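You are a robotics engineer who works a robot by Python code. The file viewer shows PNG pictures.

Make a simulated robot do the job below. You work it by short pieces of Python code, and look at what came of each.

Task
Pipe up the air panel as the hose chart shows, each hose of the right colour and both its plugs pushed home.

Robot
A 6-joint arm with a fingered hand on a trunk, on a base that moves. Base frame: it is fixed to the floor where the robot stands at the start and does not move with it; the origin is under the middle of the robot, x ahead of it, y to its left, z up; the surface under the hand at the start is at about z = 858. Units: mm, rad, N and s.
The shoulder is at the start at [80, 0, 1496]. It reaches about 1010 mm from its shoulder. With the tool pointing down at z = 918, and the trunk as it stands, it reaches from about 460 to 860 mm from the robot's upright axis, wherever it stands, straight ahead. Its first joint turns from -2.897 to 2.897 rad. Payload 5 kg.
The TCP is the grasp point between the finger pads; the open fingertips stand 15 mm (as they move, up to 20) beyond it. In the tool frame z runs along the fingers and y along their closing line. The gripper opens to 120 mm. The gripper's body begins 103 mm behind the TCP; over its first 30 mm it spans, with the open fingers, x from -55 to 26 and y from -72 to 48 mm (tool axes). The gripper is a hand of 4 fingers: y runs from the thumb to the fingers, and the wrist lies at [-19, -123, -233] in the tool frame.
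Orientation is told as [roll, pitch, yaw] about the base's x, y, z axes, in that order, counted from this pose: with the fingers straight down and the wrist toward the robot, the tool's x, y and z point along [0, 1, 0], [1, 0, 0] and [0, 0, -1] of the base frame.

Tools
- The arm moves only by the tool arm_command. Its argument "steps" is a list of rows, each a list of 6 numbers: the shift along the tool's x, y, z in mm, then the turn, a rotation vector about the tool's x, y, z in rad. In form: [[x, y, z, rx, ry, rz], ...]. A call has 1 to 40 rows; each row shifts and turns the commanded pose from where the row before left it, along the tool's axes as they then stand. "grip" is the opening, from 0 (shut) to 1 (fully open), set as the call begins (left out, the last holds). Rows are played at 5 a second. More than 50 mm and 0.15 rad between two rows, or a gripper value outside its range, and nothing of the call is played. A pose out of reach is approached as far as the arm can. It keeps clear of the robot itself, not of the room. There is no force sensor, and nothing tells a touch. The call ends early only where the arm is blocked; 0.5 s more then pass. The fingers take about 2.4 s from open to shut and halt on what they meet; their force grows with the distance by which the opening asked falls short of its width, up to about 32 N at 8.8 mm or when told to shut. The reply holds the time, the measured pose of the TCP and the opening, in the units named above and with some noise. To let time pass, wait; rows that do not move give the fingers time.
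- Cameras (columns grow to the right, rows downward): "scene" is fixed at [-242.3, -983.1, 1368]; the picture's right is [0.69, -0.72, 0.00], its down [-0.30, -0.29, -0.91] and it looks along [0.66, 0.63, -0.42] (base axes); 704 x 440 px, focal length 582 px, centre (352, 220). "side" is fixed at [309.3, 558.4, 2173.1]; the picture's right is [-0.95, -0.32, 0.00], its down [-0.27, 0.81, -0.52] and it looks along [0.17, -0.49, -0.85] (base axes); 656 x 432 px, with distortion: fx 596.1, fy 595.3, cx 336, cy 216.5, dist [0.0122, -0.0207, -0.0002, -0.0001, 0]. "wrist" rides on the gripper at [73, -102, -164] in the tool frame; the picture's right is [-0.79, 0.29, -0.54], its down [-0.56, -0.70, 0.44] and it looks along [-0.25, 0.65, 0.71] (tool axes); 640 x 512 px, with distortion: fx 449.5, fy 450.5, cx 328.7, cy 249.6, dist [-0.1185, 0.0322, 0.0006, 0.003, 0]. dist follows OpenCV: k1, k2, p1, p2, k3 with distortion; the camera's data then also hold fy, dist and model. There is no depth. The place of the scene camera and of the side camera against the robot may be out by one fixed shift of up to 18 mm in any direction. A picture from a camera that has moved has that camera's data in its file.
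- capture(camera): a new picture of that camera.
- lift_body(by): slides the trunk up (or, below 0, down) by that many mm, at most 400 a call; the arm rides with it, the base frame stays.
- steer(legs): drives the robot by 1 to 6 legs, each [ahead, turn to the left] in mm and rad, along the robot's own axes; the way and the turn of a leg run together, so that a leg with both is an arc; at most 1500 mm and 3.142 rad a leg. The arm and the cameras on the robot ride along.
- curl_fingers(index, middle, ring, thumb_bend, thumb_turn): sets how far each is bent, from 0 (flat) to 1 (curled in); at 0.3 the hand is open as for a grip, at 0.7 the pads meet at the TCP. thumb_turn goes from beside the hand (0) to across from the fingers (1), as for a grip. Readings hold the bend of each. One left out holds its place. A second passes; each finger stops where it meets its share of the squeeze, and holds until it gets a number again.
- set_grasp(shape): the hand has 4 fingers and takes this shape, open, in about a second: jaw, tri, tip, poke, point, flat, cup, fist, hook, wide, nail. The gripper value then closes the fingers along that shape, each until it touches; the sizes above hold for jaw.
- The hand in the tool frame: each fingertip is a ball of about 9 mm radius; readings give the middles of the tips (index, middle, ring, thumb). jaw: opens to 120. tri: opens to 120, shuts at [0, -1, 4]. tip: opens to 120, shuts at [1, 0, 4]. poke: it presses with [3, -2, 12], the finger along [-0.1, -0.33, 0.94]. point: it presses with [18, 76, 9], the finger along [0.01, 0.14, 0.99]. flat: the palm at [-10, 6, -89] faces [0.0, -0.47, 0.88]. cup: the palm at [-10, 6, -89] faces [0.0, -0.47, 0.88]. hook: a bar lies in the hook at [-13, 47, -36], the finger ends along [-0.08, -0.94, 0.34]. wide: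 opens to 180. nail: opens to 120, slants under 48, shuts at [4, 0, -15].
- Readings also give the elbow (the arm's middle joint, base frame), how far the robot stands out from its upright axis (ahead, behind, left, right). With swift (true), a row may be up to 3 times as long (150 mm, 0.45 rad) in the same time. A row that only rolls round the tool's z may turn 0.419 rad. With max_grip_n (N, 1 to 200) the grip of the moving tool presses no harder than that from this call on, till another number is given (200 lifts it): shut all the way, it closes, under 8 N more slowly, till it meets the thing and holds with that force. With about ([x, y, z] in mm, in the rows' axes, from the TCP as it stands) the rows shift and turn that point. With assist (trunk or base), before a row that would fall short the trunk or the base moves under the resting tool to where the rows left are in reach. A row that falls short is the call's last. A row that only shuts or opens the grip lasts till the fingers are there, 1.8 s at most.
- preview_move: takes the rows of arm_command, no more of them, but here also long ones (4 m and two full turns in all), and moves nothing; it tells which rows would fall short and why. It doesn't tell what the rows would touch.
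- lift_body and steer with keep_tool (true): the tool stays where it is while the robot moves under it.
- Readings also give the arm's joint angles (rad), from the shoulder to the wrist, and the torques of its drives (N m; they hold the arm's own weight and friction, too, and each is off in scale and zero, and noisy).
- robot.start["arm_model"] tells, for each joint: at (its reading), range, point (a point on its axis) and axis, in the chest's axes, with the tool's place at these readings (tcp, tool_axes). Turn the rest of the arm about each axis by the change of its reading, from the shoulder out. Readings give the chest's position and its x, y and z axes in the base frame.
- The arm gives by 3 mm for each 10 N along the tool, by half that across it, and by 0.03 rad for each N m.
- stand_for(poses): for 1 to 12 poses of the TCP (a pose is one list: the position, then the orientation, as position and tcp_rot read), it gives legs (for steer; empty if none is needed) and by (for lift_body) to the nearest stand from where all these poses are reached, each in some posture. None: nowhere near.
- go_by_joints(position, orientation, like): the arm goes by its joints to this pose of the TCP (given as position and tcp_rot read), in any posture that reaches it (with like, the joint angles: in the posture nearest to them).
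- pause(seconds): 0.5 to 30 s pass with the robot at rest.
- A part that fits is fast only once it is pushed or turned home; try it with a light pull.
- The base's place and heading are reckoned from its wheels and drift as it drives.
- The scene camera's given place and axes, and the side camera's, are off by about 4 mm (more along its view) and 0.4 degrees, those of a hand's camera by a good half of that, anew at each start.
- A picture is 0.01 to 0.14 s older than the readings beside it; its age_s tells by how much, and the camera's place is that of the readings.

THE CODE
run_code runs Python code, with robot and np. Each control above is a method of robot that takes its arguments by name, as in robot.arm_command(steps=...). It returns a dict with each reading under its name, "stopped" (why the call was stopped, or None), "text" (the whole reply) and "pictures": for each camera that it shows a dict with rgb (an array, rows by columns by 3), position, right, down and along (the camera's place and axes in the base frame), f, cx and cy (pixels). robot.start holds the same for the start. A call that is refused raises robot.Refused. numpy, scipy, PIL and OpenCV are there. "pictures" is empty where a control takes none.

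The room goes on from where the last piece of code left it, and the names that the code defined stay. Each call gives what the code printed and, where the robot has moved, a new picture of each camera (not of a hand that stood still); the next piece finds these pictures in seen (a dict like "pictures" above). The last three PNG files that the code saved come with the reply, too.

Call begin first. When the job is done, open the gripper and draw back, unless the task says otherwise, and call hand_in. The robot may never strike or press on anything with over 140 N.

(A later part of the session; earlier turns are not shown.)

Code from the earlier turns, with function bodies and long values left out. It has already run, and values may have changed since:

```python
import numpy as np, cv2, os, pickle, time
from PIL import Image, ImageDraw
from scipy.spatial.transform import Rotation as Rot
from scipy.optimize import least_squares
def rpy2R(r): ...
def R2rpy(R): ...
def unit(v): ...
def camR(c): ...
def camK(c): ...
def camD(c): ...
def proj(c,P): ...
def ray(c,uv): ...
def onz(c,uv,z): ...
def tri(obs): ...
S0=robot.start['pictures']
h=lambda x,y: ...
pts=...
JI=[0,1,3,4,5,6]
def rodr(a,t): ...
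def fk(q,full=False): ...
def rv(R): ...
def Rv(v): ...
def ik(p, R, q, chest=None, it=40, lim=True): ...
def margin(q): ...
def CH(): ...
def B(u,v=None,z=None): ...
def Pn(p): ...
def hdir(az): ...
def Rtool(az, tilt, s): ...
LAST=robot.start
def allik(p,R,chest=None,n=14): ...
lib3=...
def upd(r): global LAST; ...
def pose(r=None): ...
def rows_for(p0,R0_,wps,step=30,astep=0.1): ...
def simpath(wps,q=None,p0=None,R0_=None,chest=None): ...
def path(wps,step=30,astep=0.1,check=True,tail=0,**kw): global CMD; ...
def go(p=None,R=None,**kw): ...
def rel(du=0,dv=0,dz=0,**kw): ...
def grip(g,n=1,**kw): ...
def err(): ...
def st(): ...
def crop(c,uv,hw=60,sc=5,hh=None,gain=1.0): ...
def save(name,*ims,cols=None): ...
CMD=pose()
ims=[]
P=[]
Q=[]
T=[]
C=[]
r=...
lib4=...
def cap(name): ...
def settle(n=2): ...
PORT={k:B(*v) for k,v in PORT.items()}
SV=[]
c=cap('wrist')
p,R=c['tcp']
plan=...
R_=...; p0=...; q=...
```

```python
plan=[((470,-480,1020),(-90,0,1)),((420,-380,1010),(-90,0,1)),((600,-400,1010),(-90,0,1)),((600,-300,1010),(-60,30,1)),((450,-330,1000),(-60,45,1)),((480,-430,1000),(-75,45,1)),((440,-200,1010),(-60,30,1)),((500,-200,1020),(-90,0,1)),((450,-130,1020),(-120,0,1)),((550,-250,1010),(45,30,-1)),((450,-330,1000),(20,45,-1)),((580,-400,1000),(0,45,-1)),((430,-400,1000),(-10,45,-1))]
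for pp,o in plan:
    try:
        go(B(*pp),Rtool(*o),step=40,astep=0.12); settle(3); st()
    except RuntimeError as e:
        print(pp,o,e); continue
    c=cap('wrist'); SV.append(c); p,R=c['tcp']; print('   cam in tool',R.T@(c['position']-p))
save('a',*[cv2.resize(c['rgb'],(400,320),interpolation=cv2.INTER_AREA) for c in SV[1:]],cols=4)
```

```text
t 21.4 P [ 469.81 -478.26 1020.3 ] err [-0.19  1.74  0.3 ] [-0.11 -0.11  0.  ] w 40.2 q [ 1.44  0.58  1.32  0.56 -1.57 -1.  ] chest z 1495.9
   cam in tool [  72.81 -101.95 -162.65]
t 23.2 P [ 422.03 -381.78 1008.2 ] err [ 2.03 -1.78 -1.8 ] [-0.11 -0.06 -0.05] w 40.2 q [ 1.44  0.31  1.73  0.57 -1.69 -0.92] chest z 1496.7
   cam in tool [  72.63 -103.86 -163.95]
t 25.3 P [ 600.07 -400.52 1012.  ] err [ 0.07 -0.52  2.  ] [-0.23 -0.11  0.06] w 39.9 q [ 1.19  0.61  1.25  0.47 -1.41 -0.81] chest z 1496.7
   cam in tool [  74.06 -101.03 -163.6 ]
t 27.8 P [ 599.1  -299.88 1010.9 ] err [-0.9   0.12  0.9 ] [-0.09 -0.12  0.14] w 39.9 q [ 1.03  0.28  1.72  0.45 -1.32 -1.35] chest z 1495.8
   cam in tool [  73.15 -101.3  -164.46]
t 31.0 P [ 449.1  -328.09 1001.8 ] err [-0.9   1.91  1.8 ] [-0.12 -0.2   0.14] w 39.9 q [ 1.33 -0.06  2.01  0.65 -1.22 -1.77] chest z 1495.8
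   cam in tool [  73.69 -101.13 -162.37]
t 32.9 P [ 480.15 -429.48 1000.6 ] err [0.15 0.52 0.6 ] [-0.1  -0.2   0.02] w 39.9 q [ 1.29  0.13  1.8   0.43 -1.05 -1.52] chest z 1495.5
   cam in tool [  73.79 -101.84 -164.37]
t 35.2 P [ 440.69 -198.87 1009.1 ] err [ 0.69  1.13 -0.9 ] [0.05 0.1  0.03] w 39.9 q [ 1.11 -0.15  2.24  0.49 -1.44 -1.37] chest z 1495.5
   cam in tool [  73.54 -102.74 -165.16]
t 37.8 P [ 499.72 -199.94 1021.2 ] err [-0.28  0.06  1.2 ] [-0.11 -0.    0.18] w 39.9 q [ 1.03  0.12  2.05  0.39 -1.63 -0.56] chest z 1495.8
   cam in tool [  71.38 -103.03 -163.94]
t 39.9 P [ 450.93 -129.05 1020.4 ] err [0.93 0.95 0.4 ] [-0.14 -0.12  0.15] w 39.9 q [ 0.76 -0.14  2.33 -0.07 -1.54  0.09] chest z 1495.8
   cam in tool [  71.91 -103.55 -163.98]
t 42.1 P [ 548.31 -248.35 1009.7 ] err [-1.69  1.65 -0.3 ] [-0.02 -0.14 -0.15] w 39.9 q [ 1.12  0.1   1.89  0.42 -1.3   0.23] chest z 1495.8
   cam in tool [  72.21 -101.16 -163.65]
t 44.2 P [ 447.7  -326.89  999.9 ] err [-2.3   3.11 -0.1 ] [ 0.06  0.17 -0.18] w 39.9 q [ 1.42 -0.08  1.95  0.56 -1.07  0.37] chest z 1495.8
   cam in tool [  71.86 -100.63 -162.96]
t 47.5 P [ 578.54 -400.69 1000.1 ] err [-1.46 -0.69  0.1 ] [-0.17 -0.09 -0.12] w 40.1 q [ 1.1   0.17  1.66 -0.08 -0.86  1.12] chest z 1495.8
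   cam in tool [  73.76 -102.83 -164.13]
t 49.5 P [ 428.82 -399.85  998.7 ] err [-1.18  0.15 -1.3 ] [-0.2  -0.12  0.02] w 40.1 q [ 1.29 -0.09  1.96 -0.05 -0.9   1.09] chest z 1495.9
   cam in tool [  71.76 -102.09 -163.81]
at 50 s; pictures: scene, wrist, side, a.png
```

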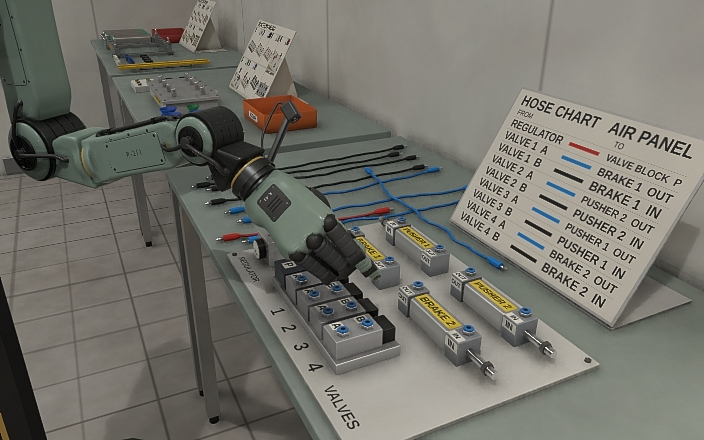

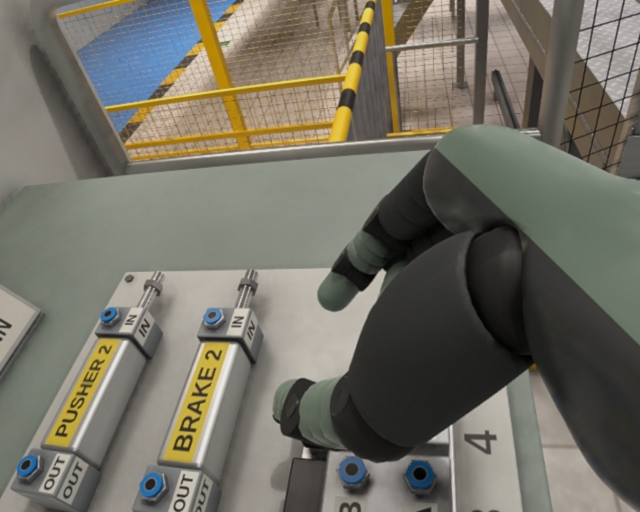

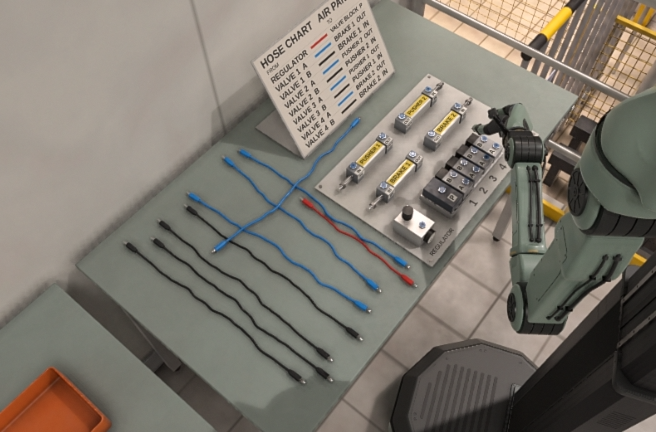

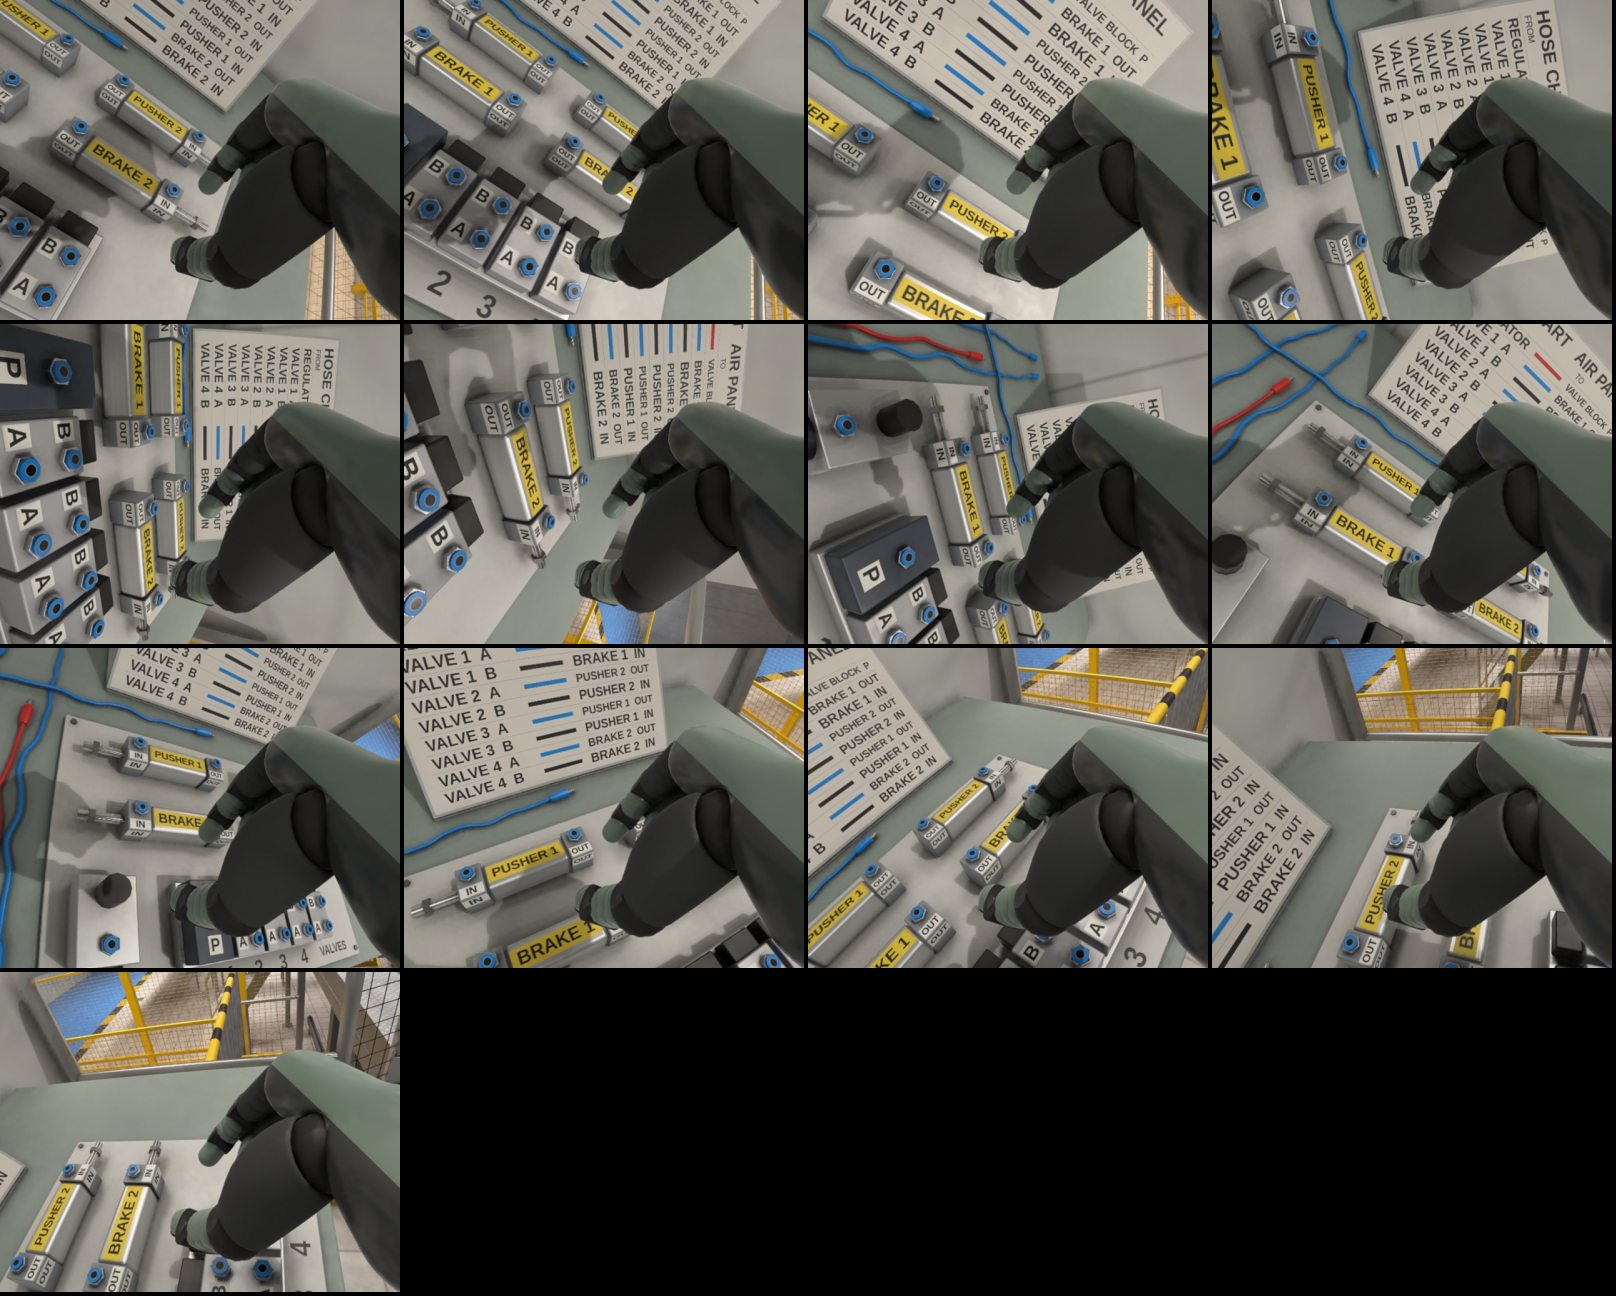

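```python
lib5 = r'''
from scipy import ndimage as ndi
def blueness(im):
    f=im.astype(float); return (f[...,2]-f[...,0])
def find_hole(c,uv,rad,show=False):
    # rad: expected px per mm
    hw=int(max(10,rad*14)); sc=6
    im=crop(c,uv,hw,sc); b=blueness(im)
    top=np.percentile(b,97)
    if top<35: return None
    best=None
    m=b>top*0.55
    holes=ndi.binary_fill_holes(m)&~m
    lab,n=ndi.label(holes)
    for i in range(1,n+1):
        yy,xx=np.nonzero(lab==i); a=len(xx)/sc/sc/rad/rad
        if a<8 or a>70: continue
        d=np.hypot(xx.mean()-hw*sc,yy.mean()-hw*sc)
        if best is None or d<best[0]:
            ev=np.sqrt(np.linalg.eigvalsh(np.cov(xx,yy)))*2/sc/rad
            best=(d,np.array([xx.mean()/sc+uv[0]-hw,yy.mean()/sc+uv[1]-hw]),ev)
    return None if best is None else best[1:]
'''
open('lib5.py','w').write(lib5); exec(lib5)
OBS=[];ims=[]
for i,c in enumerate(SV):
    p,R=c['cmd']; print(i,R.T@(c['position']-p),np.degrees(rv((R.T@camR(c))@(SV[0]['cmd'][1].T@camR(SV[0])).T)))
    for k,P in PORT.items():
        z=(P-c['position'])@c['along']
        if z<50: continue
        X=(P-c['position'])@camR(c)
        if np.hypot(X[0],X[1])/z>1.05: continue
        uv=proj(c,P)[0]
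        if not(12<uv[0]<628 and 12<uv[1]<500): continue
        f=find_hole(c,uv,450/z)
        if f is None: continue
        OBS.append((i,k,f[0],f[1],z))
        if z<260 and len(ims)<24:
            im=crop(c,f[0],22,4); cv2.circle(im,(88,88),2,(255,0,0),-1); ims.append(im)
print(len(OBS)); print([(o[0],o[1],np.round(o[3],1).tolist()) for o in OBS if o[4]<260])
save('a',*ims,cols=8)
```

```text
0 [  74.82 -101.84 -162.6 ] [0. 0. 0.]
1 [  74.87 -102.47 -162.6 ] [ 0.27  0.2  -0.06]
2 [  71.27 -101.93 -161.9 ] [ 0.23  0.23 -0.11]
3 [  74.09 -101.36 -165.1 ] [ 0.29  0.21 -0.07]
4 [  73.41 -102.49 -165.13] [ 0.16  0.16 -0.07]
5 [  74.46 -101.49 -164.54] [ 0.08  0.24 -0.  ]
6 [  74.32 -101.8  -164.69] [0.22 0.23 0.02]
7 [  74.18 -101.53 -164.88] [ 0.31  0.34 -0.27]
8 [  71.45 -103.52 -165.  ] [ 0.29  0.08 -0.21]
9 [  73.08 -103.9  -164.  ] [-0.07  0.28 -0.22]
10 [  71.93 -103.93 -163.2 ] [0.11 0.4  0.  ]
11 [  71.77 -104.21 -163.41] [0.35 0.14 0.19]
12 [  72.47 -102.78 -164.97] [ 0.1   0.22 -0.05]
13 [  69.33 -102.5  -163.73] [ 0.21  0.44 -0.19]
79
[(1, '3B', [3.9, 4.5]), (1, '4A', [4.0, 4.6]), (1, '4B', [4.1, 4.4]), (2, '1A', [3.9, 4.4]), (2, '1B', [3.8, 4.3]), (2, '2A', [4.1, 4.3]), (2, '3A', [4.0, 4.3]), (3, 'B2OUT', [4.1, 4.4]), (4, 'B1OUT', [3.9, 4.2]), (4, 'B2OUT', [3.2, 4.4]), (5, 'P', [3.0, 4.2]), (5, '1A', [3.5, 4.0]), (5, '1B', [3.1, 4.1]), (5, '2A', [3.1, 4.2]), (5, '2B', [2.8, 4.1]), (5, '3A', [2.6, 4.3]), (5, '3B', [2.4, 4.2]), (5, '4B', [2.1, 4.2]), (6, '3B', [3.4, 4.1]), (6, '4B', [2.9, 4.2]), (6, 'B2OUT', [2.5, 4.0]), (7, 'REG', [3.7, 4.2]), (7, 'P', [3.2, 4.2]), (7, '1B', [2.8, 4.3]), (9, 'REG', [3.9, 4.4]), (13, '3A', [4.0, 4.3]), (13, '3B', [4.1, 4.2])]
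at 50 s; pictures: a.png
```

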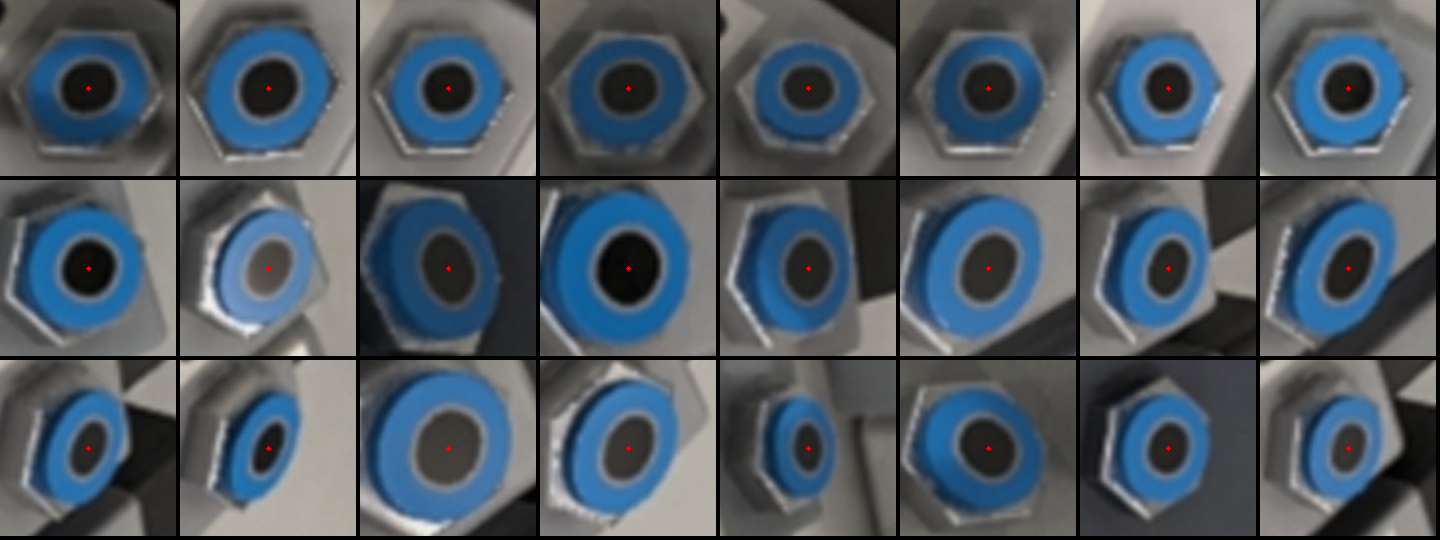

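```python
def fixcam(c,x):
    d=dict(c); R=camR(c); d['position']=np.array(c['position'])+R@x[:3]; R2=R@Rv(x[3:6]/1000)
    d['right'],d['down'],d['along']=R2.T; return d
names=list(PORT)
def fit(perview,OBS):
    def res(x):
        PP=x[6:6+54].reshape(18,3); out=[]
        cams=[fixcam(c,x[:6]+(x[60+6*i:66+6*i] if perview else 0)) for i,c in enumerate(SV)]
        for i,k,uv,ev,z in OBS: out+=list((proj(cams[i],PP[names.index(k)])[0]-uv)/0.3)
        out+=list(x[:3]/3)+list(x[3:6]/6)
        out+=list((PP[:10,2]-PP[:10,2].mean())/0.2)+list((PP[10:,2]-PP[10:,2].mean())/0.2)
        out+=list((PP-np.array([PORT[k] for k in names])).ravel()/10)
        if perview: out+=list((x[60:].reshape(-1,6)/[.3,.3,.3,1,1,1]).ravel())
        return np.array(out)
    x0=np.r_[np.zeros(6),np.array([PORT[k] for k in names]).ravel(),np.zeros(6*len(SV) if perview else 0)]
    s=least_squares(res,x0,loss='soft_l1'); return s
s=fit(False,OBS); e=s.fun[:2*len(OBS)].reshape(-1,2)*.3
print(s.x[:6], np.sqrt((e**2).mean()), np.sort(np.linalg.norm(e,axis=1))[-8:])
print(np.sqrt(np.diag(np.linalg.inv(s.jac.T@s.jac)))[:9])
for k,P in zip(names,s.x[6:60].reshape(18,3)): print(k,Pn(P),sum(o[1]==k for o in OBS))
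s2=fit(True,OBS); e=s2.fun[:2*len(OBS)].reshape(-1,2)*.3
print(s2.x[:6], np.sqrt((e**2).mean())); print(s2.x[60:].reshape(-1,6))
```

```text
[ 2.03  0.46 -1.44 -3.24 -3.29 -1.21] 0.7865239881772714 [1.71 1.99 2.06 2.17 2.53 2.64 2.83 3.41]
[0.24 0.22 0.23 0.62 0.68 0.5  0.5  0.32 0.27]
REG [402.74 -92.58 913.31] 2
P [ 423.22 -211.47  913.4 ] 2
1A [ 388.46 -270.91  913.72] 3
1B [ 425.01 -271.32  913.4 ] 3
2A [ 387.96 -320.78  913.49] 3
2B [ 425.15 -321.28  913.17] 3
3A [ 387.32 -370.98  913.28] 4
3B [ 424.46 -371.64  913.11] 7
4A [ 386.96 -421.26  913.25] 2
4B [ 424.19 -421.56  913.31] 5
B1IN [ 550.21 -134.54  905.57] 4
B1OUT [ 549.33 -264.67  905.26] 6
B2OUT [ 548.24 -354.46  905.44] 8
B2IN [ 546.61 -484.35  905.61] 3
P1IN [ 651.13 -135.81  905.53] 5
P1OUT [ 649.33 -265.48  905.45] 8
P2OUT [ 648.83 -355.09  905.32] 7
P2IN [ 647.93 -485.09  905.43] 4
[ 0.68  0.75 -1.14 -2.04  0.34 -3.59] 0.10898991066828832
[[ 0.06  0.1  -1.17 -0.06 -0.36  0.01]
 [ 0.12 -0.12 -0.37  0.56  0.5   0.36]
 [ 0.14 -0.07  0.29 -0.06  0.9   0.28]
 [ 0.94  0.36  0.   -0.87  1.74 -0.39]
 [-0.2  -0.25  0.52  0.58 -0.2   0.27]
 [ 0.02  0.12 -0.57  0.24  0.32 -1.54]
 [-0.1  -0.37 -0.32  0.68 -0.3   0.23]
 [ 0.22  0.27  0.4  -0.66  1.14 -0.33]
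 [-0.38 -0.79 -0.02  2.5  -2.8   1.25]
 [-0.17  0.22  0.38 -1.44 -1.64 -0.37]
 [-0.12  0.28 -0.1  -1.52 -0.58 -0.04]
 [-0.1  -0.35  0.04  1.24 -0.5   0.17]
 [ 0.29  0.12  0.06 -0.41  0.92 -0.31]
 [-0.15 -0.01  0.06 -0.18 -0.14  0.05]]
at 50 s; pictures: none, as the robot has not moved
```

```python
def mkcam(c,p,R):
    d=dict(c); d['position']=np.array(p); d['right'],d['down'],d['along']=R.T; return d
c0=robot.start['pictures']['wrist']
HE_p=np.array([73,-102,-164.]); HE_R=Rot.from_matrix([c['tcp'][1].T@camR(c) for c in SV]).mean().as_matrix()
def toolcam(c,p,R,x=np.zeros(6)): return mkcam(c,p+R@(HE_p+x[:3]),R@Rv(x[3:6]/1000)@HE_R)
def srcpose(c,src):
    if src=='cmd': return c['cmd']
    if src=='tcp': return c['tcp']
    if src=='cam': R=camR(c)@HE_R.T; return c['position']-R@HE_p,R
    if src=='fk': p,R=fk(c['q']); return p+np.array([0,0,1495.8]),R
def fit2(src,sp,sr):
    base=[srcpose(c,src) for c in SV]
    def res(x):
        PP=x[6:60].reshape(18,3); out=[]; D=x[60:].reshape(-1,6)
        cams=[toolcam(c,base[i][0]+D[i,:3],Rv(D[i,3:]/1000)@base[i][1],x[:6]) for i,c in enumerate(SV)]
        for i,k,uv,ev,z in OBS: out+=list((proj(cams[i],PP[names.index(k)])[0]-uv)/0.15)
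        out+=list(x[:3]/2)+list(x[3:6]/5)
        out+=list((PP[:10,2]-PP[:10,2].mean())/0.05)+list((PP[10:,2]-PP[10:,2].mean())/0.05)
        out+=list((PP-np.array([PORT[k] for k in names])).ravel()/100)
        out+=list((D/[sp,sp,sp,sr,sr,sr]).ravel())
        return np.array(out)
    x0=np.r_[np.zeros(6),s2.x[6:60],np.zeros(6*len(SV))]
    s=least_squares(res,x0); D=s.x[60:].reshape(-1,6)
    print(src,'cost',round(s.cost,1),'he',s.x[:6],'dev',D.std(0),'px',np.sqrt((s.fun[:2*len(OBS)]**2).mean())*.15, Pn(s.x[6:60].reshape(18,3)).mean(0))
    return s
F={k:fit2(k,1.0,2.0) for k in ['cmd','tcp','cam','fk']}
print(F['cmd'].x[60:].reshape(-1,6))
for k,P in zip(names,F['cmd'].x[6:60].reshape(18,3)): print(k,Pn(P))
```

```text
cmd cost 29.3 he [-1.15 -0.59 -1.41  1.24 -5.73 -0.35] dev [0.38 1.03 0.73 1.12 0.88 1.05] px 0.0531812364651244 [ 493.29 -310.23  910.34]
tcp cost 19.5 he [-0.54 -0.56 -1.22  2.77 -4.04  0.35] dev [0.62 0.63 0.39 0.77 0.64 0.62] px 0.051513632902224916 [ 493.2  -309.13  909.91]
cam cost 22.7 he [-0.56 -0.58 -0.55  3.03 -4.09 -0.95] dev [0.62 0.73 0.65 0.96 0.68 0.67] px 0.050369782441746926 [ 493.01 -309.03  909.09]
fk cost 17.0 he [-0.7  -1.09 -2.16  3.1  -4.92 -0.02] dev [0.2  0.43 0.39 0.89 0.68 0.77] px 0.050891538886685836 [ 492.33 -308.88  910.81]
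[[ 0.43  0.38  0.67 -1.76 -0.84 -0.5 ]
 [-0.09  1.45 -0.19  1.38  1.21  0.23]
 [-0.29 -2.4  -1.47  0.58  0.55 -0.17]
 [-0.05 -1.1   1.45 -0.01 -0.5   0.26]
 [-0.2  -0.36  0.34 -0.6   0.3   1.05]
 [-0.37  0.74  0.27 -0.51 -1.17  1.46]
 [-0.18  1.12  0.21  0.12  0.45 -0.7 ]
 [ 0.43 -0.28 -0.95 -0.57  1.59  0.11]
 [-0.08 -0.3   0.34 -1.36  0.86  1.43]
 [ 0.54 -0.17 -0.33 -0.13 -1.63  1.82]
 [-0.16  1.12 -0.38  1.71 -0.23 -1.43]
 [ 0.69  1.19 -0.42  2.43  0.53 -0.77]
 [-0.76 -0.74  0.93 -0.09 -0.06 -1.82]
 [ 0.11 -0.64 -0.48 -0.66 -0.43  0.3 ]]
REG [403.79 -95.17 913.94]
P [ 423.58 -213.14  913.94]
1A [ 389.08 -272.78  913.95]
1B [ 426.03 -273.11  913.95]
2A [ 388.53 -322.72  913.97]
2B [ 425.59 -323.08  913.95]
3A [ 388.11 -372.7   913.94]
3B [ 425.1  -373.05  913.92]
4A [ 387.71 -422.72  913.95]
4B [ 424.69 -423.04  913.96]
B1IN [ 551.3  -136.39  905.83]
B1OUT [ 550.11 -266.18  905.82]
B2OUT [ 549.26 -356.05  905.82]
B2IN [ 548.06 -486.01  905.82]
P1IN [ 651.09 -137.27  905.83]
P1OUT [ 649.95 -267.08  905.81]
P2OUT [ 649.22 -356.9   905.83]
P2IN [ 648.07 -486.78  905.82]
at 50 s; pictures: none, as the robot has not moved
```

```python
HEX=np.array([-0.6,-0.8,-1.5,3.0,-4.5,0.0])
# rigid port model
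MOD={'REG':(13,177.5),'P':(34,60),'1A':(0,0),'1B':(37,0),'2A':(0,-50),'2B':(37,-50),'3A':(0,-100),'3B':(37,-100),'4A':(0,-150),'4B':(37,-150)}
PF=F['fk'].x[6:60].reshape(18,3)*0.5+F['tcp'].x[6:60].reshape(18,3)*0.5
PORT={k:P for k,P in zip(names,PF)}
a=np.radians(-20.52); M=np.array([[np.cos(a),np.sin(a)],[-np.sin(a),np.cos(a)]])
for k in names: print(k,Pn(PORT[k]),M@(PORT[k]-PORT['1A'])[:2])
print('fk-tcp',np.array([srcpose(c,'fk')[0]-c['tcp'][0] for c in SV]).mean(0), np.array([c['tcp'][1].T@(srcpose(c,'fk')[0]-c['tcp'][0]) for c in SV]).mean(0))
print(np.array([srcpose(c,'fk')[0]-c['tcp'][0] for c in SV]).std(0),np.array([srcpose(c,'cam')[0]-c['tcp'][0] for c in SV]).std(0),np.array([srcpose(c,'fk')[0]-c['cmd'][0] for c in SV]).std(0),np.array([srcpose(c,'fk')[0]-srcpose(c,'cam')[0] for c in SV]).std(0))
go(B(450,-330,1050)); 
go(B(450,-100,1050),Rtool(-45,20,1) if False else Rtool(-90,0,1),step=40,astep=0.12)
PV=[]
for pp,o in [((600,-20,950),(-90,0,1)),((640,-20,930),(-60,30,1)),((420,60,960),(-60,20,1))]:
    try:
        go(B(*pp),Rtool(*o),step=40,astep=0.12); settle(3); st()
    except RuntimeError as e:
        print(pp,o,e); continue
    PV.append(cap('wrist'))
save('a',*[c['rgb'] for c in PV])
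```

```text
REG [403.17 -93.65 913.94] [ 13.14 177.97]
P [ 422.95 -211.81  913.93] [33.99 60.  ]
1A [ 388.41 -271.5   913.93] [0. 0.]
1B [ 425.39 -271.84  913.94] [36.99 -0.  ]
2A [ 387.85 -321.49  913.95] [ -0.1  -49.99]
2B [ 424.96 -321.85  913.94] [ 37.   -50.02]
3A [ 387.45 -371.52  913.93] [  -0.06 -100.02]
3B [ 424.47 -371.87  913.92] [  36.97 -100.03]
4A [ 387.01 -421.6   913.94] [  -0.04 -150.1 ]
4B [ 424.06 -421.93  913.95] [  37.01 -150.1 ]
B1IN [ 550.79 -134.94  905.88] [161.14 138.03]
B1OUT [ 549.63 -264.89  905.88] [161.15   8.07]
B2OUT [ 548.77 -354.9   905.88] [161.11 -81.94]
B2IN [ 547.67 -485.07  905.88] [ 161.19 -212.11]
P1IN [ 650.74 -135.79  905.89] [261.08 138.08]
P1OUT [ 649.61 -265.78  905.87] [261.14   8.09]
P2OUT [ 648.94 -355.76  905.89] [261.29 -81.89]
P2IN [ 647.92 -485.89  905.89] [ 261.44 -212.03]
fk-tcp [-0.03  0.31  0.2 ] [ 0.42 -0.1  -0.15]
[0.78 0.76 0.55] [0.9  0.8  0.84] [0.64 0.92 0.89] [0.68 0.85 1.03]
t 58.1 P [598.45 -19.17 950.5 ] err [-1.55  0.83  0.5 ] [-0.   -0.17 -0.23] w 40.1 q [ 0.51  0.09  1.86  0.1  -1.31 -0.15] chest z 1496.0
t 60.7 P [640.25 -19.71 930.3 ] err [0.25 0.29 0.3 ] [ 0.    0.07 -0.09] w 40.1 q [ 0.41  0.08  1.75 -0.01 -1.02 -0.75] chest z 1496.0
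t 62.8 P [473.19  39.31 952.5 ] err [ 53.19 -20.69  -7.5 ] [-2.11 -1.15  0.09] w 40.1 q [ 0.3  -0.28  2.2   0.01 -1.18 -0.61] chest z 1496.7
at 63 s; pictures: scene, wrist, side, a.png
```

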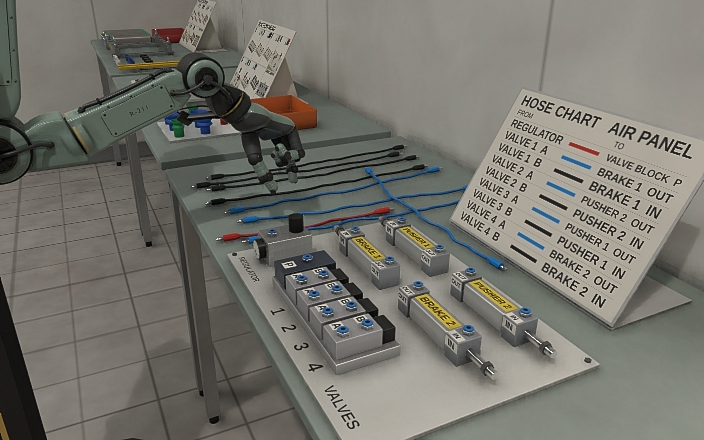

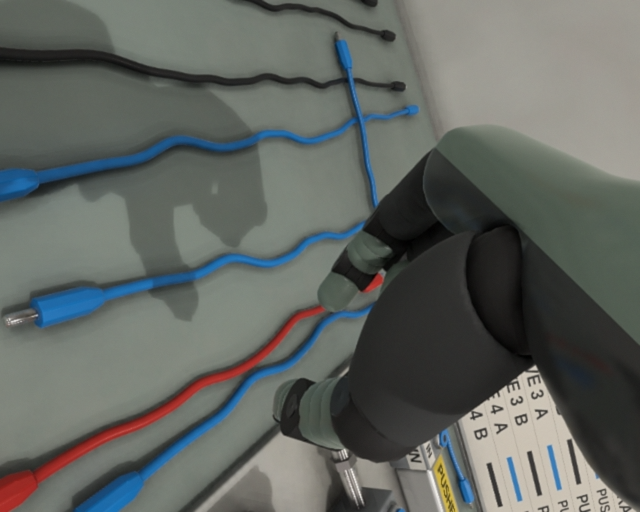

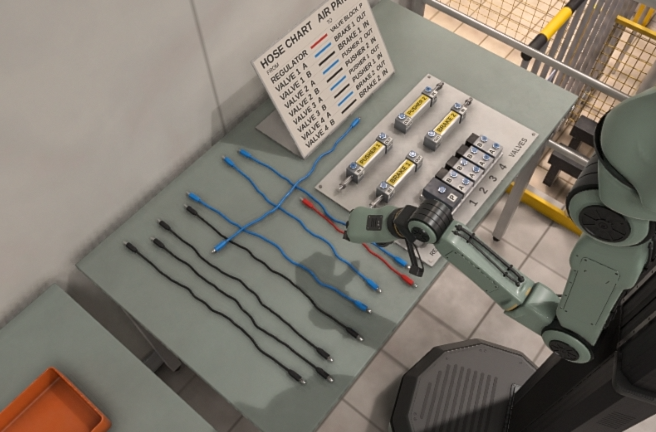

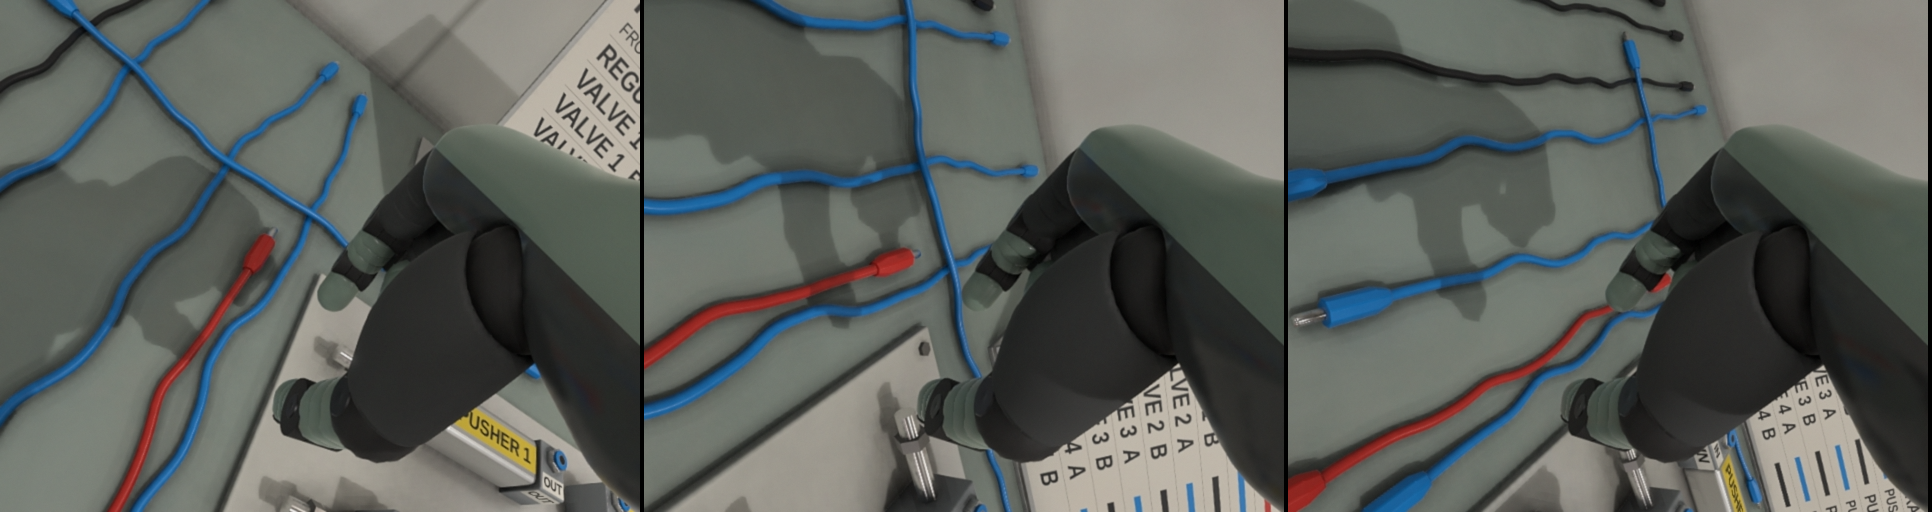

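```python
print(LAST['text'])
CMD=pose()
pv=robot.preview_move(steps=rows_for(*CMD,[(B(420,60,960),Rtool(-60,20,1))])); print(pv)
pv=robot.preview_move(steps=rows_for(*CMD,[(B(520,60,960),Rtool(-60,20,1))])); print(pv)
save('a',crop(PV[2],(65,308),70,7,40),crop(PV[0],(260,250),40,7,40))
```

```text
time: 62.8
position: [458.1, -124.9, 952.5]
tcp_rot: [-0.391, 0.001, 0.176]
gripper_width: 40.1
shape: tip
bend: [0.55, 0.93, 0.95, 0.56, 1.0]
fingertips: [[0.6, 29.4, 5.4], [-12.2, -3.8, -56.3], [-32.6, -8.3, -64.2], [0.7, -31.2, 2.7]]
joint angles: [0.3, -0.281, 0.0, 2.204, 0.005, -1.182, -0.609]
joint torques: [-0.45, 4.17, 0.97, 10.52, 0.64, 1.67, 0.13]
elbow: [8.0, 21.7, 1094.0]
joints allow a turn about the tool's z of: [0.0, -1.222]
trunk travel left (down, up): [-775.0, 65.0]
robot x, y, heading: [2.6, -0.9, -0.002]
stands out: [514.0, 296.0, 338.0, 338.0]
chest position: [0.3, 0.5, 1496.7]
chest axes: [[1.0, 0.0, -0.0003], [0.0, 1.0, 0.0002], [0.0003, -0.0002, 1.0]]
{'stopped': None, 'text': "would fall short: row 1, 2 (row 1: the arm would meet the robot's body; short by 29.0 mm and 0.017 rad; the last pose is in reach with the trunk moved by -100.0 mm; with assist the robot looks for a place from which the rows are in reach)\nfingertips at the last pose, as now bent (base frame): [[446.0, -83.0, 955.0], [410.0, -79.0, 1017.0], [409.0, -97.0, 1032.0], [385.0, -93.0, 957.0]]", 'would fall short': "row 1, 2 (row 1: the arm would meet the robot's body; short by 29.0 mm and 0.017 rad; the last pose is in reach with the trunk moved by -100.0 mm; with assist the robot looks for a place from which the rows are in reach)", 'fingertips at the last pose, as now bent (base frame)': [[446.0, -83.0, 955.0], [410.0, -79.0, 1017.0], [409.0, -97.0, 1032.0], [385.0, -93.0, 957.0]],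 'pictures': {}}
{'stopped': None, 'text': 'every row is in reach\nfingertips at the last pose, as now bent (base frame): [[539.0, -117.0, 956.0], [504.0, -114.0, 1017.0], [503.0, -131.0, 1033.0], [479.0, -127.0, 957.0]]', 'every row is in reach': '', 'fingertips at the last pose, as now bent (base frame)': [[539.0, -117.0, 956.0], [504.0, -114.0, 1017.0], [503.0, -131.0, 1033.0], [479.0, -127.0, 957.0]], 'pictures': {}}
at 63 s; pictures: scene, wrist, side, a.png
```

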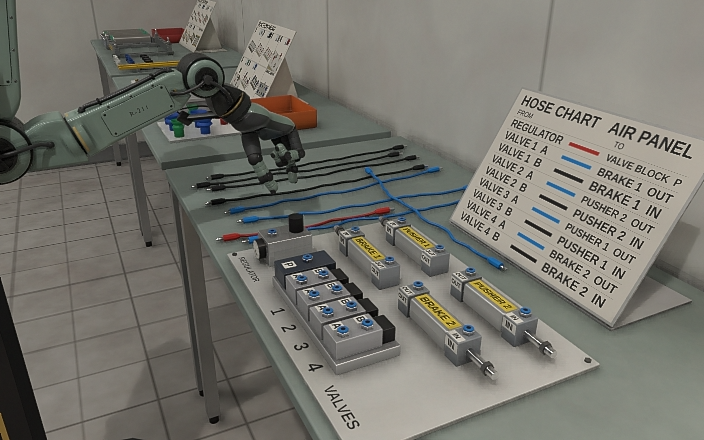

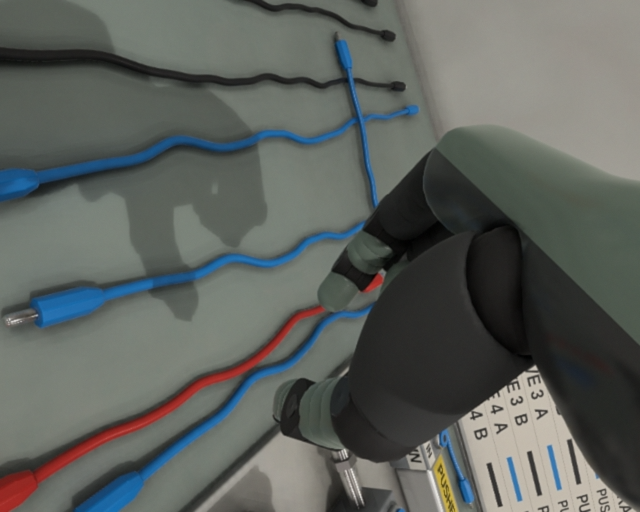

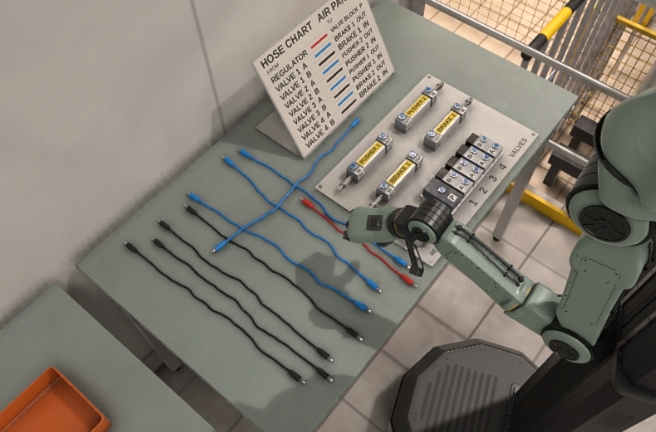

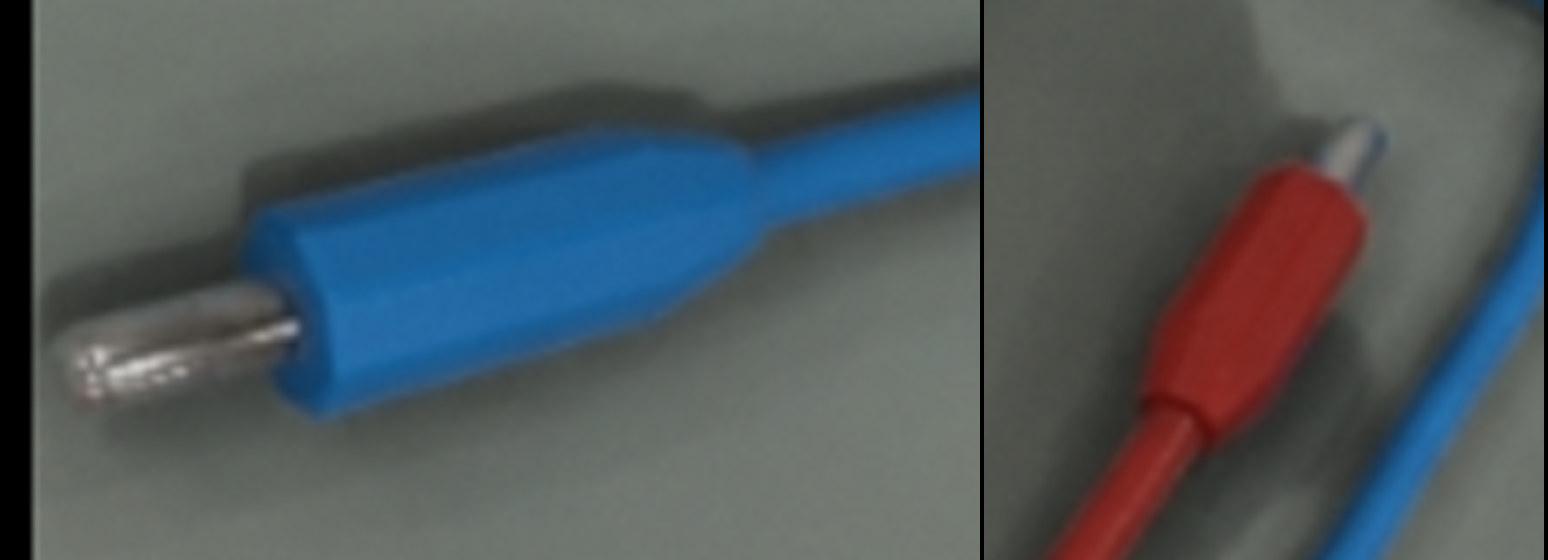

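```python
lib6 = r'''
def mkcam(c,p,R):
    d=dict(c); d['position']=np.array(p); d['right'],d['down'],d['along']=R.T; return d
def toolcam(c,p,R,x=None):
    x=HEX if x is None else x
    return mkcam(c,p+R@(HE_p+x[:3]),R@Rv(x[3:6]/1000)@HE_R)
CHZ=[1495.8]
def chest_est():
    z=LAST['chest position'][2]
    if abs(z-np.mean(CHZ))>2.5: CHZ.clear()
    if not CHZ or CHZ[-1]!=z: CHZ.append(z)
    return np.array([0,0,np.mean(CHZ)])
def est(c=None):
    pf,Rf=fk(np.array(LAST['joint angles'])); pf=pf+chest_est(); pt,Rt=pose()
    ps=[pf,pt];Rs=[Rf,Rt];w=[0.55,0.25]
    if c is not None:
        R=camR(c)@HE_R.T; ps.append(np.array(c['position'])-R@HE_p); Rs.append(R); w.append(0.2)
    w=np.array(w)/sum(w)
    return w@np.array(ps),Rot.from_matrix(Rs).mean(w).as_matrix()
def cap(name='wrist'):
    r=robot.capture(camera=name); c=dict(r['pictures'][name])
    c['tcp']=pose(); c['cmd']=(CMD[0].copy(),CMD[1].copy()); c['tips']=np.array(LAST['fingertips']); c['q']=np.array(LAST['joint angles']); c['name']=name; c['t']=LAST['time']
    if name=='wrist':
        c['est']=est(c); c=toolcam(c,*c['est'])
    else:
        c['est']=est()
        if name in CAMFIX: c=mkcam(c,*CAMFIX[name])
    return c
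def path(wps,step=30,astep=0.1,check=True,tail=0,**kw):
    global CMD
    wps=[(np.array(p,float),R) for p,R in wps]
    rows=rows_for(CMD[0],CMD[1],wps,step,astep)
    if check:
        pr=rows if len(rows)<=40 else rows_for(CMD[0],CMD[1],wps,150,0.4)
        pv=robot.preview_move(steps=pr)
        if 'would fall short' in pv: raise RuntimeError('preview: '+pv['would fall short'])
    rows=rows+[[0.]*6]*tail
    for i in range(0,len(rows),40):
        r=upd(robot.arm_command(steps=rows[i:i+40],**kw))
        if r.get('stopped') or 'short' in r['text']:
            CMD=est(); print(r['text'][:400]); raise RuntimeError('stopped')
    CMD=(wps[-1][0].copy(),wps[-1][1].copy())
    e=err()
    if np.linalg.norm(e[0])>12: print(r['text'][:400]); CMD=est(); raise RuntimeError('far off %s'%e[0])
    return r
def err():
    p,R=est(); return Pn(p-CMD[0]),np.degrees(Pn(rv(R@CMD[1].T)))
def st():
    p,R=est(); e=err()
    print('t',LAST['time'],'P',Pn(p),'err',e[0],e[1],'w',LAST['gripper_width'],'q',np.array(LAST['joint angles'])[JI],'chz',LAST['chest position'][2])
'''
CAMFIX={}
open('lib6.py','w').write(lib6); exec(lib6)
for L in (PV,SV):
  for i,c in enumerate(L):
    pf,Rf=srcpose(c,'fk'); pc,Rc=srcpose(c,'cam'); pt,Rt=c['tcp']
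    c['est']=(0.55*pf+0.25*pt+0.2*pc,Rot.from_matrix([Rf,Rt,Rc]).mean([.55,.25,.2]).as_matrix()); L[i]=toolcam(c,*c['est'])
CMD=est()
# fixed cameras: correct with the ports
for nm,idx in (('scene',0),('side',1)):
    c=S0[nm]; ks=[k for k in pts if k in PORT]
    def res(x): 
        d=mkcam(c,c['position']+x[:3],Rv(x[3:]/1000)@camR(c))
        return np.r_[((proj(d,[PORT[k] for k in ks])-np.array([h(*pts[k][idx]) for k in ks]))/0.5).ravel(),x[:3]/12,x[3:]/7]
    s=least_squares(res,np.zeros(6)); print(nm,s.x,np.abs(s.fun[:-6]).mean()*.5)
    CAMFIX[nm]=(c['position']+s.x[:3],Rv(s.x[3:]/1000)@camR(c))
sc=mkcam(S0['scene'],*CAMFIX['scene']); sd=mkcam(S0['side'],*CAMFIX['side'])
print(Pn(tri([(PV[0],(220+(1378-984)/7,210+120/7)),(PV[1],(918-644+2,253))])[0]),tri([(PV[0],(220+(1378-984)/7,210+120/7)),(PV[1],(918-644+2,253))])[1])
save('a',crop(PV[1],(255,260),40,8,30),crop(PV[0],(260,250),40,8,30))
f=lambda x,y:(65-70+x/7,308-40+y/7)
for z in (855,858,861):
    A=[onz(PV[2],f(*u),z) for u in [(55,368),(290,315),(625,222),(755,195),(262,208),(318,418),(160,305),(180,388),(900,112),(912,178)]]
    print(z,[round(np.linalg.norm(A[i]-A[j]),1) for i,j in [(0,1),(1,2),(2,3),(4,5),(6,7),(8,9)]],Pn(A[0]))
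```

```text
scene [-3.45  1.08  2.09 -0.98 -8.43 -5.24] 0.1840237686386459
side [ 1.43  0.89  2.31 -4.06  1.78 -2.8 ] 0.22093537215130152
[719.96   6.   857.21] [0.0, 0.0]
855 [np.float64(14.5), np.float64(23.7), np.float64(10.0), np.float64(14.2), np.float64(5.4), np.float64(5.1)] [387.63  94.26 855.  ]
858 [np.float64(14.3), np.float64(23.4), np.float64(9.9), np.float64(14.0), np.float64(5.3), np.float64(5.0)] [386.71  94.35 858.  ]
861 [np.float64(14.1), np.float64(23.0), np.float64(9.8), np.float64(13.8), np.float64(5.3), np.float64(5.0)] [385.78  94.44 861.  ]
at 63 s; pictures: a.png
```

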